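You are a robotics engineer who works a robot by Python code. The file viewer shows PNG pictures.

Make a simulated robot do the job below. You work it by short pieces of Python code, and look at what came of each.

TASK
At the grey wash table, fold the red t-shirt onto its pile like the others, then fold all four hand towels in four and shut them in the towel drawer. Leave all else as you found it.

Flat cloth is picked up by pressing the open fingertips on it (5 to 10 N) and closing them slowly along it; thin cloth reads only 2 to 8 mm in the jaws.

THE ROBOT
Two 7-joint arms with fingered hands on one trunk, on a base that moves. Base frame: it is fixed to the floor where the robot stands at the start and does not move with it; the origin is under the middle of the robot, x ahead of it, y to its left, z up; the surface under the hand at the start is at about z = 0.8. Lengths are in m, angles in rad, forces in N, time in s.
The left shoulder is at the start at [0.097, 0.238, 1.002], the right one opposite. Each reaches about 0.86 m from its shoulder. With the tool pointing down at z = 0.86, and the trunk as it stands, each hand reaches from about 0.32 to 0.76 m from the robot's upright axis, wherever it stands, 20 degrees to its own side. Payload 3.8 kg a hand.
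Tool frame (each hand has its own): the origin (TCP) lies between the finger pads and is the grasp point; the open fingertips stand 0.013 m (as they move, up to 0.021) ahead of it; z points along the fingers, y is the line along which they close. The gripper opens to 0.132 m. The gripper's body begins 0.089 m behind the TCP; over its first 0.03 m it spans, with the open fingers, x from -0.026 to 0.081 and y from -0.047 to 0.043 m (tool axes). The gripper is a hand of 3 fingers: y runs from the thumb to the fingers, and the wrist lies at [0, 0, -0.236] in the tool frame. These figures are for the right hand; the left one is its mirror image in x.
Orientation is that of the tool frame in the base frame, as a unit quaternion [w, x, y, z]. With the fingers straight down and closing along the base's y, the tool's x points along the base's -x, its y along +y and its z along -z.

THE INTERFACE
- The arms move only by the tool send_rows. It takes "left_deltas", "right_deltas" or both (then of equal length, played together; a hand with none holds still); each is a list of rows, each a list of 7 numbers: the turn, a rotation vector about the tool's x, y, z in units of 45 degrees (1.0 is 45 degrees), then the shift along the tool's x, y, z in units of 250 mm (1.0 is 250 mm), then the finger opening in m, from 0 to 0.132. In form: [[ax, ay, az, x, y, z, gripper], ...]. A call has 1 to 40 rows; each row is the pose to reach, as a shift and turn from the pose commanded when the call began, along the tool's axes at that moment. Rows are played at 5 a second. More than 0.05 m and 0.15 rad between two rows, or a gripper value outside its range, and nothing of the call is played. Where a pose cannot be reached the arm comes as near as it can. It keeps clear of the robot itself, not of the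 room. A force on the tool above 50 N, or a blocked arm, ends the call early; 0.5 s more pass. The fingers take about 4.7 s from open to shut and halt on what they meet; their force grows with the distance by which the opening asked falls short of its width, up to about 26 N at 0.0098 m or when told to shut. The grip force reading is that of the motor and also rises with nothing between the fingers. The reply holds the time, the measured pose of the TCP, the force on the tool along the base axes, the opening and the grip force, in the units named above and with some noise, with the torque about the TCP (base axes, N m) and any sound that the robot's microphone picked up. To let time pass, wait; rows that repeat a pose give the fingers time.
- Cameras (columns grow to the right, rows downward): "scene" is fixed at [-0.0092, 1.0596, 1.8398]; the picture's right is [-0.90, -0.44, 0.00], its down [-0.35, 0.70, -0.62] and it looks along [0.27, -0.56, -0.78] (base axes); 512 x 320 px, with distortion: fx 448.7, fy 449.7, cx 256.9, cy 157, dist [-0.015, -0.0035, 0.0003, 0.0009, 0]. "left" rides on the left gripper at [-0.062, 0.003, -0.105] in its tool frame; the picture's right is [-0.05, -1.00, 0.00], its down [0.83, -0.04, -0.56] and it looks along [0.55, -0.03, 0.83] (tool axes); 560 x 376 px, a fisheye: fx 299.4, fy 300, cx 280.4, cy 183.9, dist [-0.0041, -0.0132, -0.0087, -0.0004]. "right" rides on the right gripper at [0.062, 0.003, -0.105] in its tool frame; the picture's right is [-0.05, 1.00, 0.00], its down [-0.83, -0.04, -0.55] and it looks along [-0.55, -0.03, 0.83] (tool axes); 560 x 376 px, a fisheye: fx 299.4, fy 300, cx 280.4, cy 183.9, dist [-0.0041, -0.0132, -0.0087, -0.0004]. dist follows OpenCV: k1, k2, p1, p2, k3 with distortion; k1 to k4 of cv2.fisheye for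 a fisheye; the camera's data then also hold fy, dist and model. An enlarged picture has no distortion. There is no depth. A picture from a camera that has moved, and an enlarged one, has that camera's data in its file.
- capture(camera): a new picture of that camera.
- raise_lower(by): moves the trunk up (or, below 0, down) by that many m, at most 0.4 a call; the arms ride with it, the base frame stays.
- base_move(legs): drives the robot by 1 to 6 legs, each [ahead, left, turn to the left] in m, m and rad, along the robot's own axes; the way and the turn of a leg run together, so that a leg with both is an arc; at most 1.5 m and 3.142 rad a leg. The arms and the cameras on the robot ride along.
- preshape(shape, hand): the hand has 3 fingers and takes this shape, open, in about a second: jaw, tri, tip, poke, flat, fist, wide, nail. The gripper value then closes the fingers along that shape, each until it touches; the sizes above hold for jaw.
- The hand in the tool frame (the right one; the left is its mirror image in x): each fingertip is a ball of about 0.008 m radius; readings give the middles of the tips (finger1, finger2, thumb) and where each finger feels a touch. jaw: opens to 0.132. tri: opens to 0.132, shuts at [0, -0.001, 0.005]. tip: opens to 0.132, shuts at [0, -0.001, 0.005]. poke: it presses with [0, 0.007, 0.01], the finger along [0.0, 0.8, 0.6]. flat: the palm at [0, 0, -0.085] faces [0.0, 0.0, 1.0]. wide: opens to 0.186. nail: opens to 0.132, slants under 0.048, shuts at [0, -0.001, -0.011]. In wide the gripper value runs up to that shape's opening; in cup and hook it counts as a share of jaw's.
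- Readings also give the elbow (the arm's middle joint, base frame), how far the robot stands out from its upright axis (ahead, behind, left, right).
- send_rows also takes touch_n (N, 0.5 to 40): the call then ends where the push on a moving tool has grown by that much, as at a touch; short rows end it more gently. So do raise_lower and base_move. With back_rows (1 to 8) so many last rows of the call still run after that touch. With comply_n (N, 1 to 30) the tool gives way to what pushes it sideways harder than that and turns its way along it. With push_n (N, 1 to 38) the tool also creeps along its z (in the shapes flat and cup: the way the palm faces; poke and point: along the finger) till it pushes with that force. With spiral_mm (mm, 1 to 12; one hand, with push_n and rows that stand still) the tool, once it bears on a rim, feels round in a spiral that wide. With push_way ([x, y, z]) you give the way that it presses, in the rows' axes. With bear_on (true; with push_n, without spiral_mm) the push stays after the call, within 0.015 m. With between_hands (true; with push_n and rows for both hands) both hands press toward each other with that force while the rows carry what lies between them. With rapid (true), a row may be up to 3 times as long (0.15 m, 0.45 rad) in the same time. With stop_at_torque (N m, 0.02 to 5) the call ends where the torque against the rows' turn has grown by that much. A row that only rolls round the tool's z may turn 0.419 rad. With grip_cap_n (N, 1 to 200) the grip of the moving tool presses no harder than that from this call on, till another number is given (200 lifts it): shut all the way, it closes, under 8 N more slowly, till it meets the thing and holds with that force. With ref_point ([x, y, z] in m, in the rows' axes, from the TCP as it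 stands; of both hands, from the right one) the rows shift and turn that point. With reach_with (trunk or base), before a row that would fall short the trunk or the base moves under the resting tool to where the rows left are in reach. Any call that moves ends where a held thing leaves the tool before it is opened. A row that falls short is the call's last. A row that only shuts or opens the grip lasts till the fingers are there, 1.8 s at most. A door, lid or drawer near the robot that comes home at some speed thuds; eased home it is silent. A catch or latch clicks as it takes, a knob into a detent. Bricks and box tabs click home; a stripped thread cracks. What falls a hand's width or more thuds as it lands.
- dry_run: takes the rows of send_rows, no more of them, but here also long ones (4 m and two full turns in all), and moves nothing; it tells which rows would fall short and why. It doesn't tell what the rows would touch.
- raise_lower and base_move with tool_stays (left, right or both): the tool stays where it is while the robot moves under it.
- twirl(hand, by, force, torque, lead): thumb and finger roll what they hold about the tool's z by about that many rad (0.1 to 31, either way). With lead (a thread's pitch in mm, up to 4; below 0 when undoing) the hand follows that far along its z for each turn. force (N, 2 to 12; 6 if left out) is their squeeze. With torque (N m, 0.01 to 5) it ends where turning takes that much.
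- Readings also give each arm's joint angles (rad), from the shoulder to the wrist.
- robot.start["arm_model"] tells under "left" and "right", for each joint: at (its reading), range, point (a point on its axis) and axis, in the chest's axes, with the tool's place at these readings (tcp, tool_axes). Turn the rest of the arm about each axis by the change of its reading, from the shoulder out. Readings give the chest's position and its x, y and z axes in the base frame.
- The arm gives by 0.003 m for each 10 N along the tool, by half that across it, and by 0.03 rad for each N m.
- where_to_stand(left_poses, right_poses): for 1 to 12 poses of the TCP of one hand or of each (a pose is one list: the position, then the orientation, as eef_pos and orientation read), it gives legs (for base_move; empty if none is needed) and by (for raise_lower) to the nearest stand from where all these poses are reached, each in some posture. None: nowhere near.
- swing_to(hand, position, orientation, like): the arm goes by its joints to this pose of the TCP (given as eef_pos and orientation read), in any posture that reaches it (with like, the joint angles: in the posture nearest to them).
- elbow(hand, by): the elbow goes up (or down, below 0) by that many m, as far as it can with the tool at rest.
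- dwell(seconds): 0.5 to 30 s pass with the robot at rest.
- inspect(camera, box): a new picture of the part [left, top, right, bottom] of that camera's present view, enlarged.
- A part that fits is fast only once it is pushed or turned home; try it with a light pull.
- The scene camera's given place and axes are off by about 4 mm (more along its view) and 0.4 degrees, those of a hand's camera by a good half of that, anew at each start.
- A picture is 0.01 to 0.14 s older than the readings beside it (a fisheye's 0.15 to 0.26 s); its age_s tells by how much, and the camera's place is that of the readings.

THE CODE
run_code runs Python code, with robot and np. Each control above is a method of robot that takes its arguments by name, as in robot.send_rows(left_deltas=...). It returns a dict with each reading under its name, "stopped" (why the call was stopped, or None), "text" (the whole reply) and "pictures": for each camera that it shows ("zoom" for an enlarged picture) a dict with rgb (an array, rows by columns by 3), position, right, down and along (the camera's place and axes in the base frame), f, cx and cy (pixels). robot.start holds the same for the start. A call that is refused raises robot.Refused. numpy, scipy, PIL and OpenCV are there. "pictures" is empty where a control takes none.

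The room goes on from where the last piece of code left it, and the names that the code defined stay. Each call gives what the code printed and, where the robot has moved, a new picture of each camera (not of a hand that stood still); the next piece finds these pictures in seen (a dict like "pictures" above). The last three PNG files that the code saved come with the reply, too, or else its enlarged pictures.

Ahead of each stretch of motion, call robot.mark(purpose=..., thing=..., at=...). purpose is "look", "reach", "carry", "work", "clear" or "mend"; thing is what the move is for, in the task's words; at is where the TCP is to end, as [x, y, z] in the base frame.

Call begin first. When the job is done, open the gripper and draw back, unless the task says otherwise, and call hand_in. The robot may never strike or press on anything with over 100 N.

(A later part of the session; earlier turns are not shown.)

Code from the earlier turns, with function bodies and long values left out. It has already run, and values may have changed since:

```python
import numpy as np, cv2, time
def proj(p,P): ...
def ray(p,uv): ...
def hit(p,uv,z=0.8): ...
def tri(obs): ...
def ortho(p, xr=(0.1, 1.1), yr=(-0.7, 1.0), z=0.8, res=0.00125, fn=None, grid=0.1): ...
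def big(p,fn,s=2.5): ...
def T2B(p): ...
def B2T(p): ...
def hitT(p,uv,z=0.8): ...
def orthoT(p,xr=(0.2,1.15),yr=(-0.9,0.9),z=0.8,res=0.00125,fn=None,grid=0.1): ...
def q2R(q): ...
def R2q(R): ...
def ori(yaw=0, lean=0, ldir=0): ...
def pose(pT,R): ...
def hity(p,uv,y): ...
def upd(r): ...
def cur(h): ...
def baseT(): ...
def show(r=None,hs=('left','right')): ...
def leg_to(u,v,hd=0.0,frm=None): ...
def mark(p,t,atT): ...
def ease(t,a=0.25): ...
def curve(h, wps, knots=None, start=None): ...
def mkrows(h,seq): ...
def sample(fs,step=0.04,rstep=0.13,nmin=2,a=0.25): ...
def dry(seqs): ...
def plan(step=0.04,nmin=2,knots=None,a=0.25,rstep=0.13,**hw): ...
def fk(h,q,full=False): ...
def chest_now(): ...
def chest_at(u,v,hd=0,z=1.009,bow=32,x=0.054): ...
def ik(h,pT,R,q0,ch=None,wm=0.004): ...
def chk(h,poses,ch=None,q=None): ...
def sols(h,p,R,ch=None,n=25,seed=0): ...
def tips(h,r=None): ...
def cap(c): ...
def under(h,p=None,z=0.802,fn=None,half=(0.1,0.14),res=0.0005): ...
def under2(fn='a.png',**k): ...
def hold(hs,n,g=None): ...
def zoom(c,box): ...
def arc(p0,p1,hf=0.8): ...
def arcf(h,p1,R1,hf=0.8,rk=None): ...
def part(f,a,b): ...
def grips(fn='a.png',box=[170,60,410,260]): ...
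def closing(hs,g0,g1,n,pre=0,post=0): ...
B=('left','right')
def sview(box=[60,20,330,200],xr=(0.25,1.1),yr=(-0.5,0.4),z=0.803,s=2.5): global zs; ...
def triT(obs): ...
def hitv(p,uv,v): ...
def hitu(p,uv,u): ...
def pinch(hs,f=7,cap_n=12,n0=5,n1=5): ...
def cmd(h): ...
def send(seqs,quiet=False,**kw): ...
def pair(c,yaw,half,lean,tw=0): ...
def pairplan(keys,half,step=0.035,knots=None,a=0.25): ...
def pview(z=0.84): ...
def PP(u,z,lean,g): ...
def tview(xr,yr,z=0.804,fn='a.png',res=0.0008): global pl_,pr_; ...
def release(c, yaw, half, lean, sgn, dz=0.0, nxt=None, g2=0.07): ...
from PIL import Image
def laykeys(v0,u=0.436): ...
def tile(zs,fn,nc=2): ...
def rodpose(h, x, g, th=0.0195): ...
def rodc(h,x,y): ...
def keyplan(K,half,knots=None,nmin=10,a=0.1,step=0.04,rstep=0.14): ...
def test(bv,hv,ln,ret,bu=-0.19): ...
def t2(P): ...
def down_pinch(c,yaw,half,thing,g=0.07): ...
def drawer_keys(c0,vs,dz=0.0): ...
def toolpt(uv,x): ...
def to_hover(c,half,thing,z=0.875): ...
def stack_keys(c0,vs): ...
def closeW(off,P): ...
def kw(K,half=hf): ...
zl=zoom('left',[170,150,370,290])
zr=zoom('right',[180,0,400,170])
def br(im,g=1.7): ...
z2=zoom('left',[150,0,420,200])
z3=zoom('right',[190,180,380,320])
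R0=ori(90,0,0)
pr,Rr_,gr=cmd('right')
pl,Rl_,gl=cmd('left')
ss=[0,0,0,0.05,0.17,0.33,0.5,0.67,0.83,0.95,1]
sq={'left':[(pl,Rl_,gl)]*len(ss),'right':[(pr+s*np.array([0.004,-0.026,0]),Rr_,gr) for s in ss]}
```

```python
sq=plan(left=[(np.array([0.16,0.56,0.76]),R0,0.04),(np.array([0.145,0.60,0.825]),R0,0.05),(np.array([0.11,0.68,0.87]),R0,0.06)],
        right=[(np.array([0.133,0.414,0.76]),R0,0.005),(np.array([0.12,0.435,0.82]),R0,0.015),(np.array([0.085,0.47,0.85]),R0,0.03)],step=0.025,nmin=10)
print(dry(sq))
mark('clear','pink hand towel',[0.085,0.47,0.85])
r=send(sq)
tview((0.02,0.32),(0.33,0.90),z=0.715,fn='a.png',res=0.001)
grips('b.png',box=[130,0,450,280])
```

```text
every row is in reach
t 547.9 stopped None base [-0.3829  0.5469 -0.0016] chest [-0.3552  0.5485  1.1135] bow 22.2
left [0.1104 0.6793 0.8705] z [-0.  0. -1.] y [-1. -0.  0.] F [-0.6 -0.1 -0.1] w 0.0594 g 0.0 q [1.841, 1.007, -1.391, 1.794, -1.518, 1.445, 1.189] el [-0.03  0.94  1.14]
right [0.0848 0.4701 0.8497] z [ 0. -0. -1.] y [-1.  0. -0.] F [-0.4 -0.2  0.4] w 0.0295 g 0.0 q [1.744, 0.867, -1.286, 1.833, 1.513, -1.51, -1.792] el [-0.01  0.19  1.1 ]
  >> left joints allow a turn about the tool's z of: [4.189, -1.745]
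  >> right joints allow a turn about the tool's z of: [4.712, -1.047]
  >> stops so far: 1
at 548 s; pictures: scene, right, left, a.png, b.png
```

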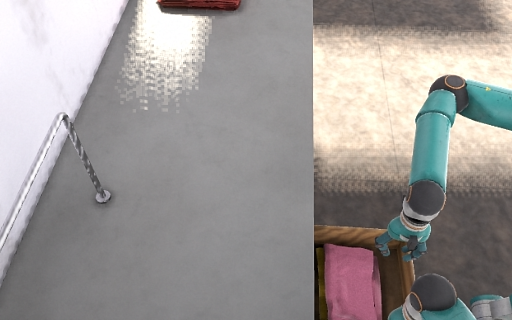

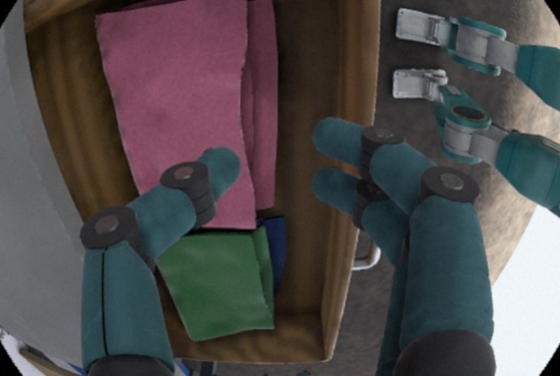

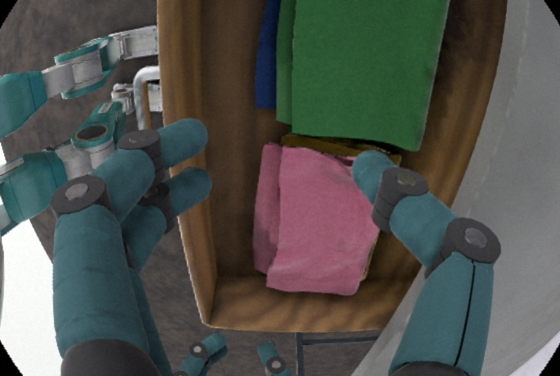

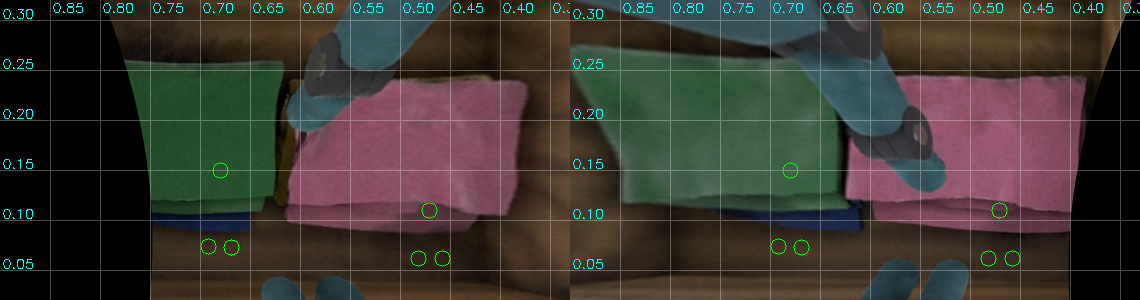

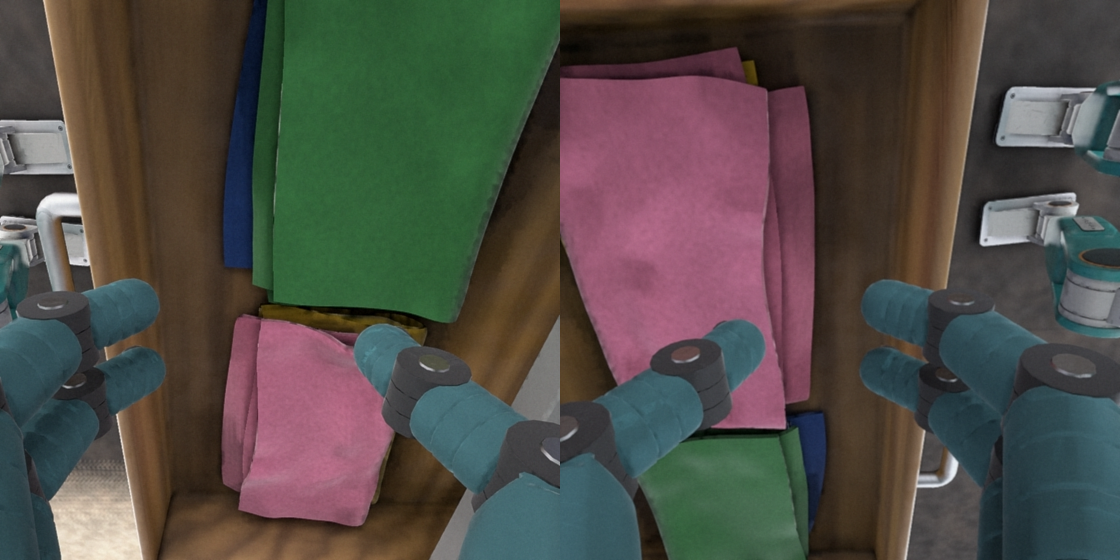

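```python
P1=(([0.015,0.48,0.843],3,0.03),([-0.028,0.485,0.805],11,0.025),([-0.035,0.483,0.75],24,0.015),([-0.015,0.48,0.712],42,0.004),([0.06,0.48,0.705],55,0.004),([0.2,0.48,0.705],66,0.004),([0.258,0.48,0.705],68,0.004))
sq=plan(right=closeW(np.zeros(3),P1),step=0.025,a=0.15,knots=[0.13,0.22,0.32,0.44,0.6,0.87,1],nmin=38)
print(len(sq['right']),dry(sq))
for p,R,g in sq['right']:
    z=B2T(R.apply([0,0,1]));y=B2T(R.apply([0,1,0]))
    kn=p-0.055*z-0.063*y
    print(p.round(3),round(np.degrees(np.arctan2(z[0],-z[2])),1),round(g,3),'knuckle',kn.round(3))
```

```text
38 every row is in reach
[0.083 0.47  0.85 ] 0.1 0.03 knuckle [0.146 0.47  0.905]
[0.079 0.471 0.85 ] 0.3 0.03 knuckle [0.142 0.471 0.905]
[0.071 0.472 0.85 ] 0.6 0.03 knuckle [0.134 0.472 0.905]
[0.061 0.474 0.849] 1.0 0.03 knuckle [0.123 0.474 0.905]
[0.047 0.476 0.848] 1.6 0.03 knuckle [0.109 0.476 0.905]
[0.032 0.478 0.846] 2.3 0.03 knuckle [0.092 0.478 0.903]
[0.016 0.48  0.843] 3.0 0.03 knuckle [0.076 0.48  0.901]
[-0.002  0.482  0.835] 5.6 0.028 knuckle [0.056 0.482 0.896]
[-0.019  0.484  0.82 ] 8.4 0.027 knuckle [0.036 0.484 0.884]
[-0.028  0.485  0.804] 11.2 0.025 knuckle [0.023 0.485 0.871]
[-0.032  0.485  0.787] 15.2 0.022 knuckle [0.015 0.485 0.857]
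[-0.034  0.484  0.769] 19.2 0.019 knuckle [0.007 0.484 0.841]
[-0.035  0.483  0.752] 23.3 0.016 knuckle [0.001 0.483 0.828]
[-0.034  0.482  0.74 ] 27.8 0.013 knuckle [-0.004  0.482  0.818]
[-0.029  0.481  0.727] 32.4 0.01 knuckle [-0.006  0.481  0.808]
[-0.023  0.48   0.718] 37.1 0.007 knuckle [-0.006  0.48   0.8  ]
[-0.015  0.48   0.712] 41.7 0.004 knuckle [-0.005  0.48   0.795]
[-0.006  0.48   0.71 ] 44.4 0.004 knuckle [0.001 0.48  0.793]
[0.007 0.48  0.708] 46.9 0.004 knuckle [0.01  0.48  0.791]
[0.023 0.48  0.706] 49.4 0.004 knuckle [0.023 0.48  0.79 ]
[0.04  0.48  0.705] 51.9 0.004 knuckle [0.036 0.48  0.789]
[0.056 0.48  0.705] 54.4 0.004 knuckle [0.048 0.48  0.788]
[0.072 0.48  0.705] 56.0 0.004 knuckle [0.062 0.48  0.788]
[0.088 0.48  0.705] 57.2 0.004 knuckle [0.076 0.48  0.788]
[0.104 0.48  0.705] 58.5 0.004 knuckle [0.09  0.48  0.787]
[0.121 0.48  0.705] 59.8 0.004 knuckle [0.105 0.48  0.787]
[0.137 0.48  0.705] 61.0 0.004 knuckle [0.12  0.48  0.787]
[0.154 0.48  0.705] 62.3 0.004 knuckle [0.134 0.48  0.786]
[0.17  0.48  0.705] 63.5 0.004 knuckle [0.149 0.48  0.786]
[0.186 0.48  0.705] 64.8 0.004 knuckle [0.163 0.48  0.785]
[0.201 0.48  0.705] 66.0 0.004 knuckle [0.176 0.48  0.785]
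[0.215 0.48  0.705] 66.5 0.004 knuckle [0.19  0.48  0.785]
[0.229 0.48  0.705] 67.0 0.004 knuckle [0.203 0.48  0.785]
[0.239 0.48  0.705] 67.3 0.004 knuckle [0.213 0.48  0.784]
[0.248 0.48  0.705] 67.6 0.004 knuckle [0.221 0.48  0.784]
[0.253 0.48  0.705] 67.8 0.004 knuckle [0.226 0.48  0.784]
[0.257 0.48  0.705] 68.0 0.004 knuckle [0.23  0.48  0.784]
[0.258 0.48  0.705] 68.0 0.004 knuckle [0.231 0.48  0.784]
at 548 s; pictures: scene
```

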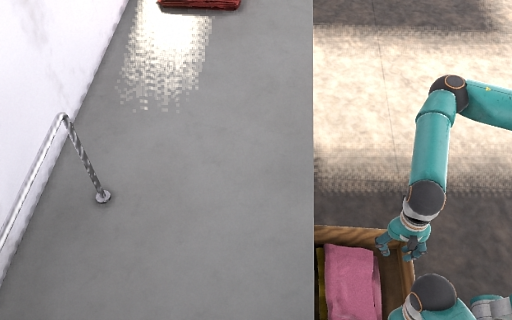

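```python
Pa=(([0.015,0.48,0.843],3,0.03),([-0.028,0.485,0.805],11,0.025),([-0.035,0.483,0.75],25,0.015),([-0.018,0.48,0.714],43,0.004),([-0.002,0.48,0.708],49,0.004))
sq=plan(right=closeW(np.zeros(3),Pa),step=0.028,a=0.2,knots=[0.28,0.48,0.68,0.9,1],nmin=16)
d=dry(sq);print(len(sq['right']),d);assert 'every row' in d
mark('reach','towel drawer',[-0.002,0.48,0.708])
r=send(sq)
Pb=(([0.06,0.48,0.705],56,0.004),([0.2,0.48,0.705],66,0.004),([0.256,0.48,0.705],68,0.004))
sq=plan(right=closeW(np.zeros(3),Pb),step=0.02,a=0.25,knots=[0.24,0.78,1],nmin=20)
d=dry(sq);print(len(sq['right']),d);assert 'every row' in d
mark('work','towel drawer',[0.285,0.48,0.705])
r=send(sq)
```

```text
16 every row is in reach
t 551.5 stopped None base [-0.383   0.5469 -0.0016] chest [-0.355   0.5484  1.1131] bow 22.2
right [-0.0024  0.4797  0.7077] z [ 0.75 -0.   -0.66] y [-0.66 -0.   -0.75] F [-0.9 -0.3  0.9] w 0.005 g 0.1 q [1.463, 0.553, -1.934, 2.218, 0.077, -1.824, -0.906] el [-0.03  0.25  0.97]
  >> right joints allow a turn about the tool's z of: [5.236, -2.967]
  >> stops so far: 1
20 every row is in reach
t 555.9 stopped None base [-0.383   0.5469 -0.0016] chest [-0.3552  0.5485  1.1131] bow 22.2
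right [0.2554 0.4803 0.7049] z [ 0.93 -0.   -0.38] y [-0.38 -0.01 -0.93] F [-3.6 -0.2  0.9] w 0.0044 g 0.2 q [1.569, 0.524, -1.916, 1.457, -0.08, -1.251, -0.913] el [-0.01  0.27  1.  ]
  >> right_touch: [-, -, [0.0041, -0.014, 0.015]]
  >> right joints allow a turn about the tool's z of: [5.585, -2.618]
  >> stops so far: 1
at 556 s; pictures: scene, right
```

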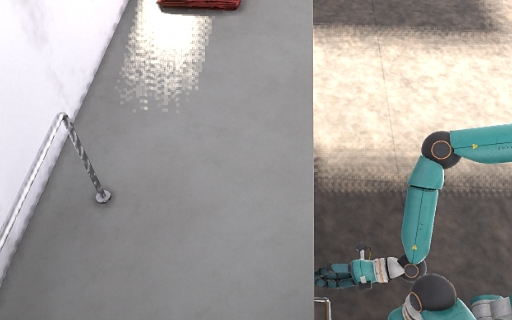

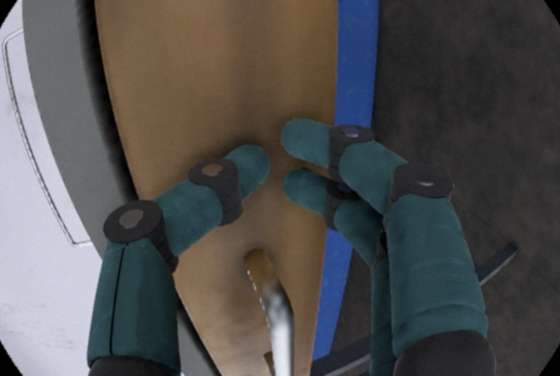

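```python
p,R,g=cmd('right')
sq={'right':[(p+np.array([0.005*(i+1),0,0]),R,g) for i in range(8)]}
print(dry(sq))
mark('work','towel drawer',[0.286,0.48,0.705])
r=send(sq,touch_n=7)
Image.fromarray(cap('left')['rgb']).save('a.png')
```

```text
every row is in reach
t 557.7 stopped stopped in row 7 (right hand): the force on the tool changed by as much as was asked; the commanded pose now lies on the row's line, as far along as the tool got base [-0.3829  0.5469  0.0004] chest [-0.3554  0.5486  1.1131] bow 22.2
right [0.2798 0.48   0.7049] z [ 0.93 -0.   -0.38] y [-0.38 -0.01 -0.93] F [-5.1 -0.8  0.6] w 0.0043 g 0.1 q [1.573, 0.504, -1.901, 1.358, -0.07, -1.169, -0.925] el [-0.01  0.27  1.  ]
  >> right_touch: [-, -, [0.0035, -0.0126, 0.0136]]
  >> right joints allow a turn about the tool's z of: [5.585, -2.618]
  >> heard: thud
  >> stops so far: 1
  >> stopped in row 7 (right hand): the force on the tool changed by as much as was asked; the commanded pose now lies on the row's line, as far along as the tool got
at 558 s; pictures: scene, right, a.png
```

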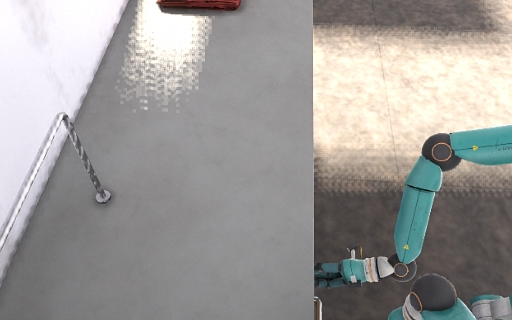

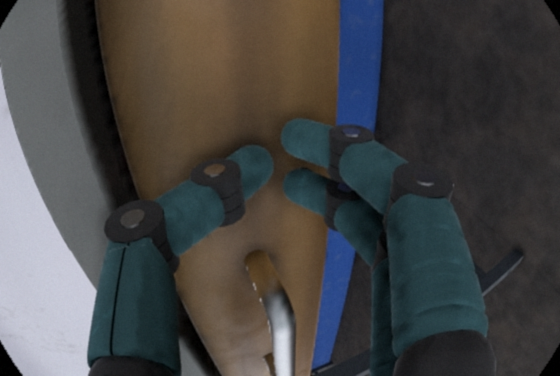

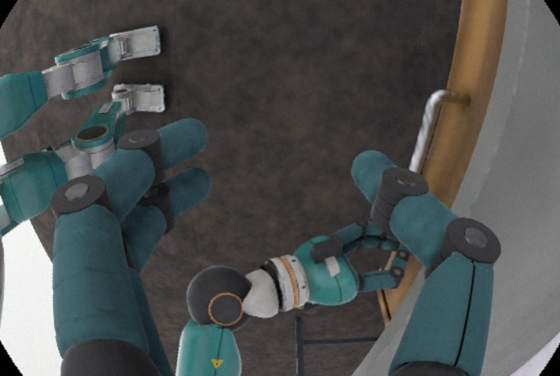

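```python
zl=zoom('left',[390,50,510,190]);zr=zoom('right',[200,220,360,376]);zs=zoom('scene',[280,240,380,320]);z4=zoom('left',[340,220,460,350])
tile([zl,zr,zs,z4],'a.png')
```

```text
[(560, 560, 3), (560, 560, 3), (320, 512, 3), (560, 560, 3)]
at 558 s; pictures: a.png
```

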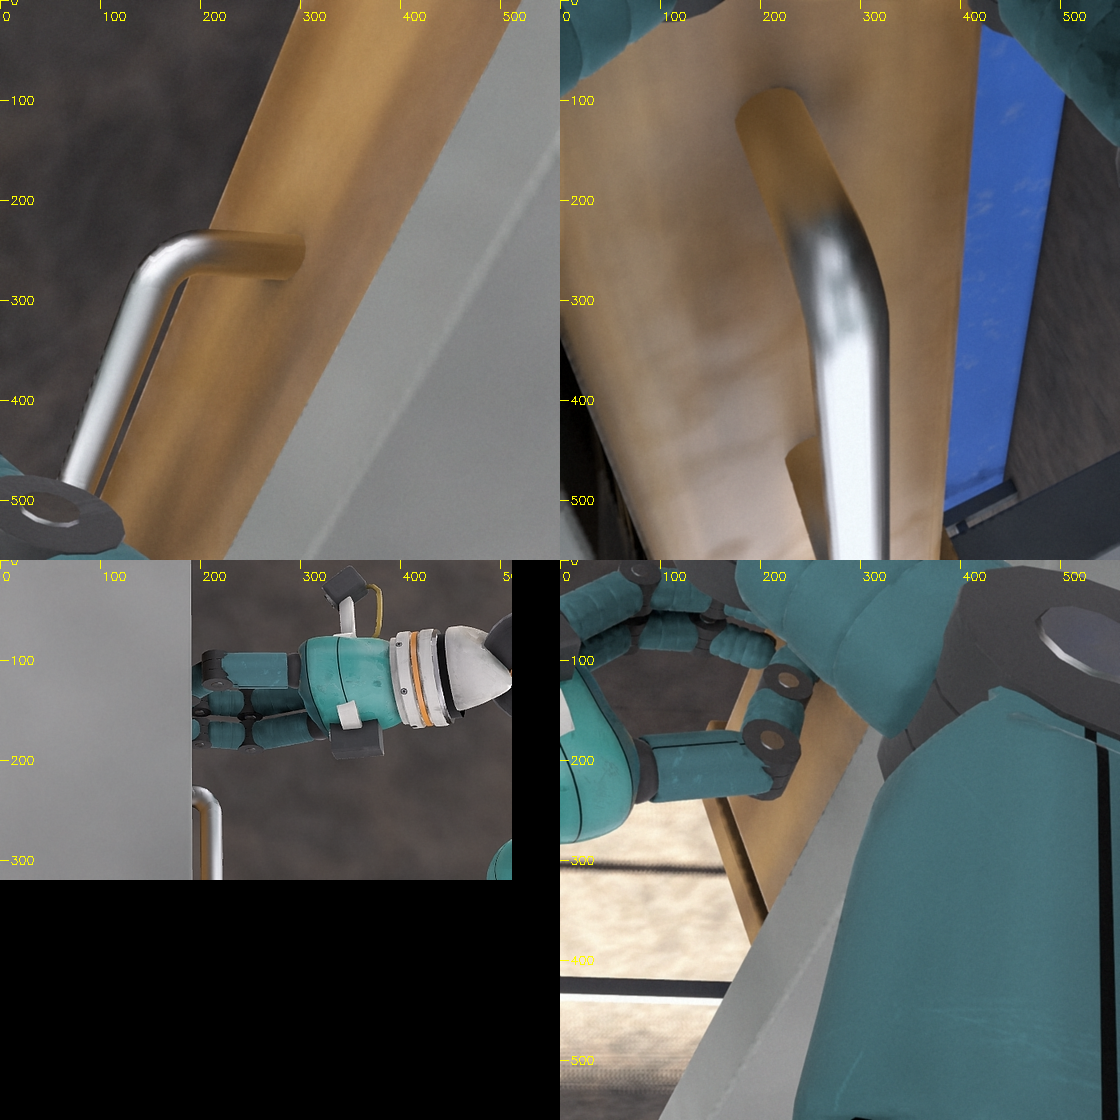

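```python
s0=robot.start['pictures']['scene']['rgb'];s1=cap('scene')['rgb']
a=cv2.resize(s0[280:320,300:350],None,fx=11,fy=11,interpolation=cv2.INTER_CUBIC);b=cv2.resize(s1[280:320,300:350],None,fx=11,fy=11,interpolation=cv2.INTER_CUBIC)
Image.fromarray(np.hstack([a,b])).save('a.png')
print(s0[305:319,310:336].mean((0,2)).round())
print(s1[305:319,310:336].mean((0,2)).round())
print(hitT(zl,(115,370),0.718),hitT(zs,(213,290),0.718))
```

```text
[136. 136. 137. 145.  82.  68.  55.  78.  69. 109. 242. 211.  63.  61.  66.  65.  66.  65.  65.  66.  66.  66.  65.  65.  65.  66.]
[128. 127. 129. 129.  81.  72.  56.  76.  70. 123. 222. 180.  63.  64.  66.  66.  66.  66.  66.  66.  67.  67.  66.  65.  65.  65.]
[[0.2587 0.6406 0.718 ]] [[0.2601 0.5822 0.718 ]]
at 558 s; pictures: a.png
```

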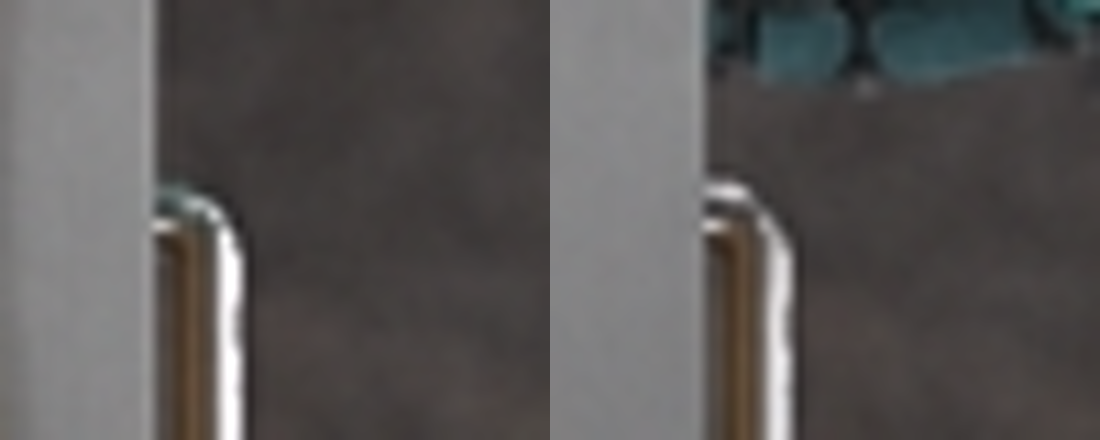

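```python
Pc=(([0.22,0.478,0.708],66,0.008),([0.14,0.46,0.75],48,0.06),([0.07,0.43,0.84],22,0.11),([0.055,0.42,0.87],15,0.125))
sq=plan(right=closeW(np.zeros(3),Pc),left=[(np.array([0.095,0.68,0.872]),ori(90,4,0),0.07),(np.array([0.08,0.685,0.874]),ori(90,8,0),0.09),(np.array([0.06,0.69,0.877]),ori(90,13,0),0.115),(np.array([0.055,0.69,0.878]),ori(90,15,0),0.125)],step=0.03,a=0.2,knots=[0.2,0.52,0.87,1],nmin=22)
d=dry(sq);print(len(sq['right']),d);assert 'every row' in d
mark('clear','towel drawer',[0.055,0.42,0.87])
r=send(sq)
```

```text
22 every row is in reach
t 563.0 stopped None base [-0.3829  0.5469 -0.0016] chest [-0.3551  0.5485  1.1134] bow 22.2
right [0.0551 0.4192 0.8685] z [ 0.26  0.   -0.97] y [-0.97 -0.01 -0.26] F [-0.4 -0.5  0.6] w 0.126 g 0.2 q [2.014, 1.124, -1.644, 2.251, 1.326, -1.244, -1.52] el [-0.05  0.14  1.19]
left [0.0557 0.6891 0.8786] z [ 0.26  0.   -0.97] y [-0.97  0.   -0.26] F [-0.8 -0.  -0.2] w 0.1229 g 0.1 q [1.827, 1.154, -1.395, 2.257, -1.817, 1.403, 1.55] el [-0.05  0.98  1.15]
  >> left joints allow a turn about the tool's z of: [4.538, -1.396]
  >> right joints allow a turn about the tool's z of: [4.538, -1.571]
  >> stops so far: 1
at 563 s; pictures: scene, right, left
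```

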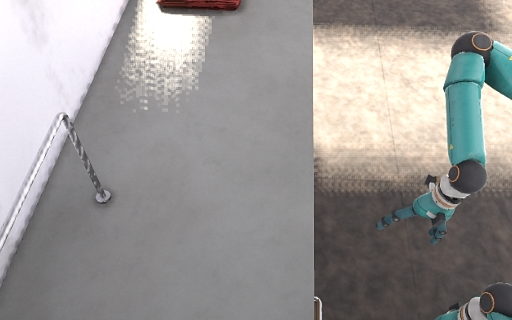

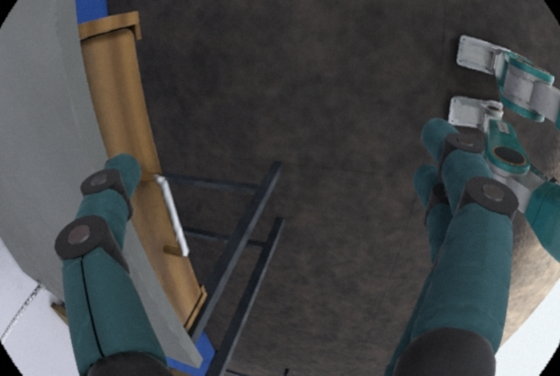

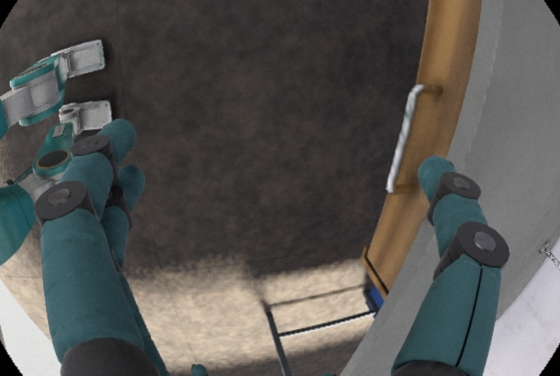

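```python
s1=cap('scene')['rgb']
print(s1[305:319,310:336].mean((0,2)).round())
Image.fromarray(np.hstack([s0,s1])).save('a.png')
zs=zoom('scene',[140,0,260,60]);z2=zoom('right',[50,0,260,376]);z3=zoom('left',[330,0,520,340])
tile([zs,z2,z3],'b.png',3)
```

```text
[132. 131. 132. 137.  82.  71.  55.  76.  70. 120. 214. 185.  63.  63.  65.  66.  66.  66.  66.  67.  67.  66.  65.  65.  65.  65.]
[(320, 512, 3), (560, 560, 3), (560, 560, 3)]
at 563 s; pictures: a.png, b.png
```

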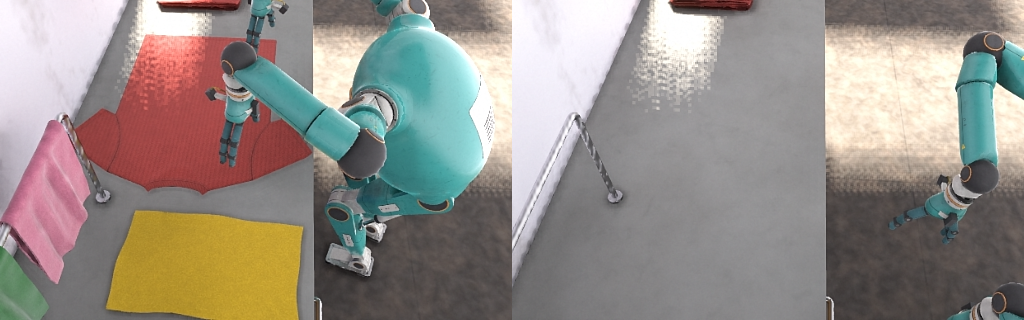

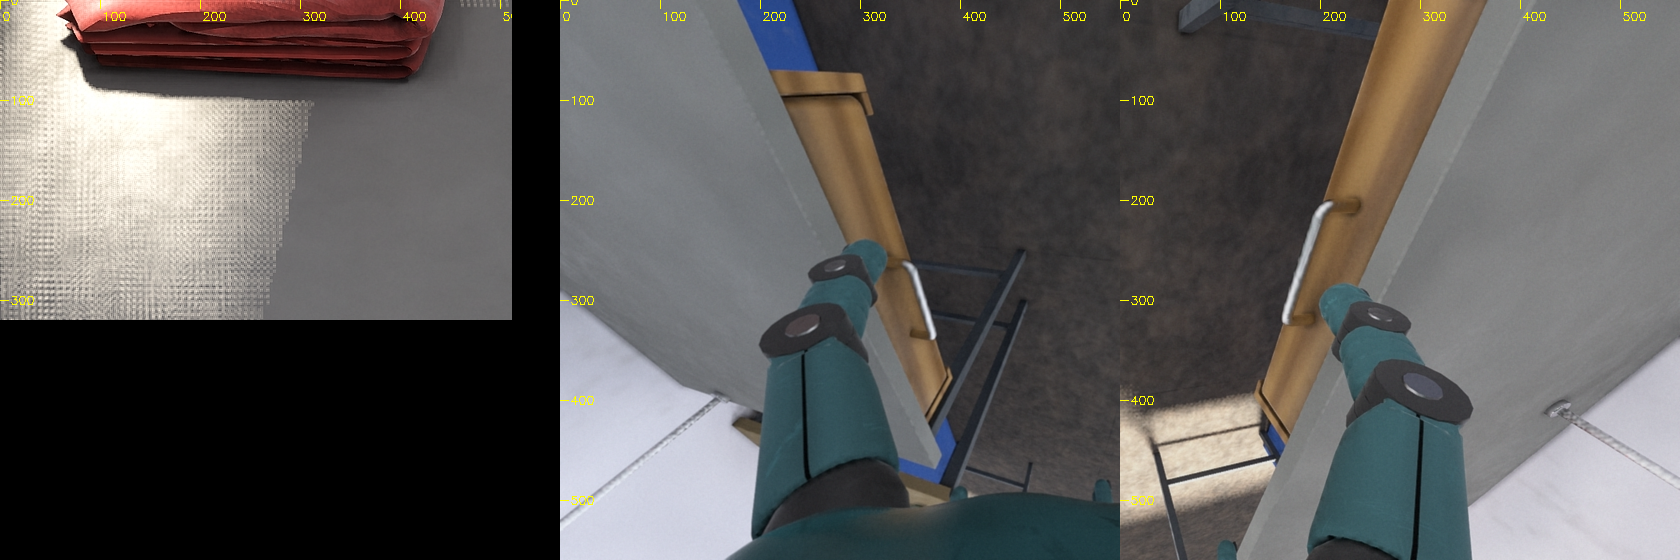

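Request:
hand_in()

```text
Handed in.
```

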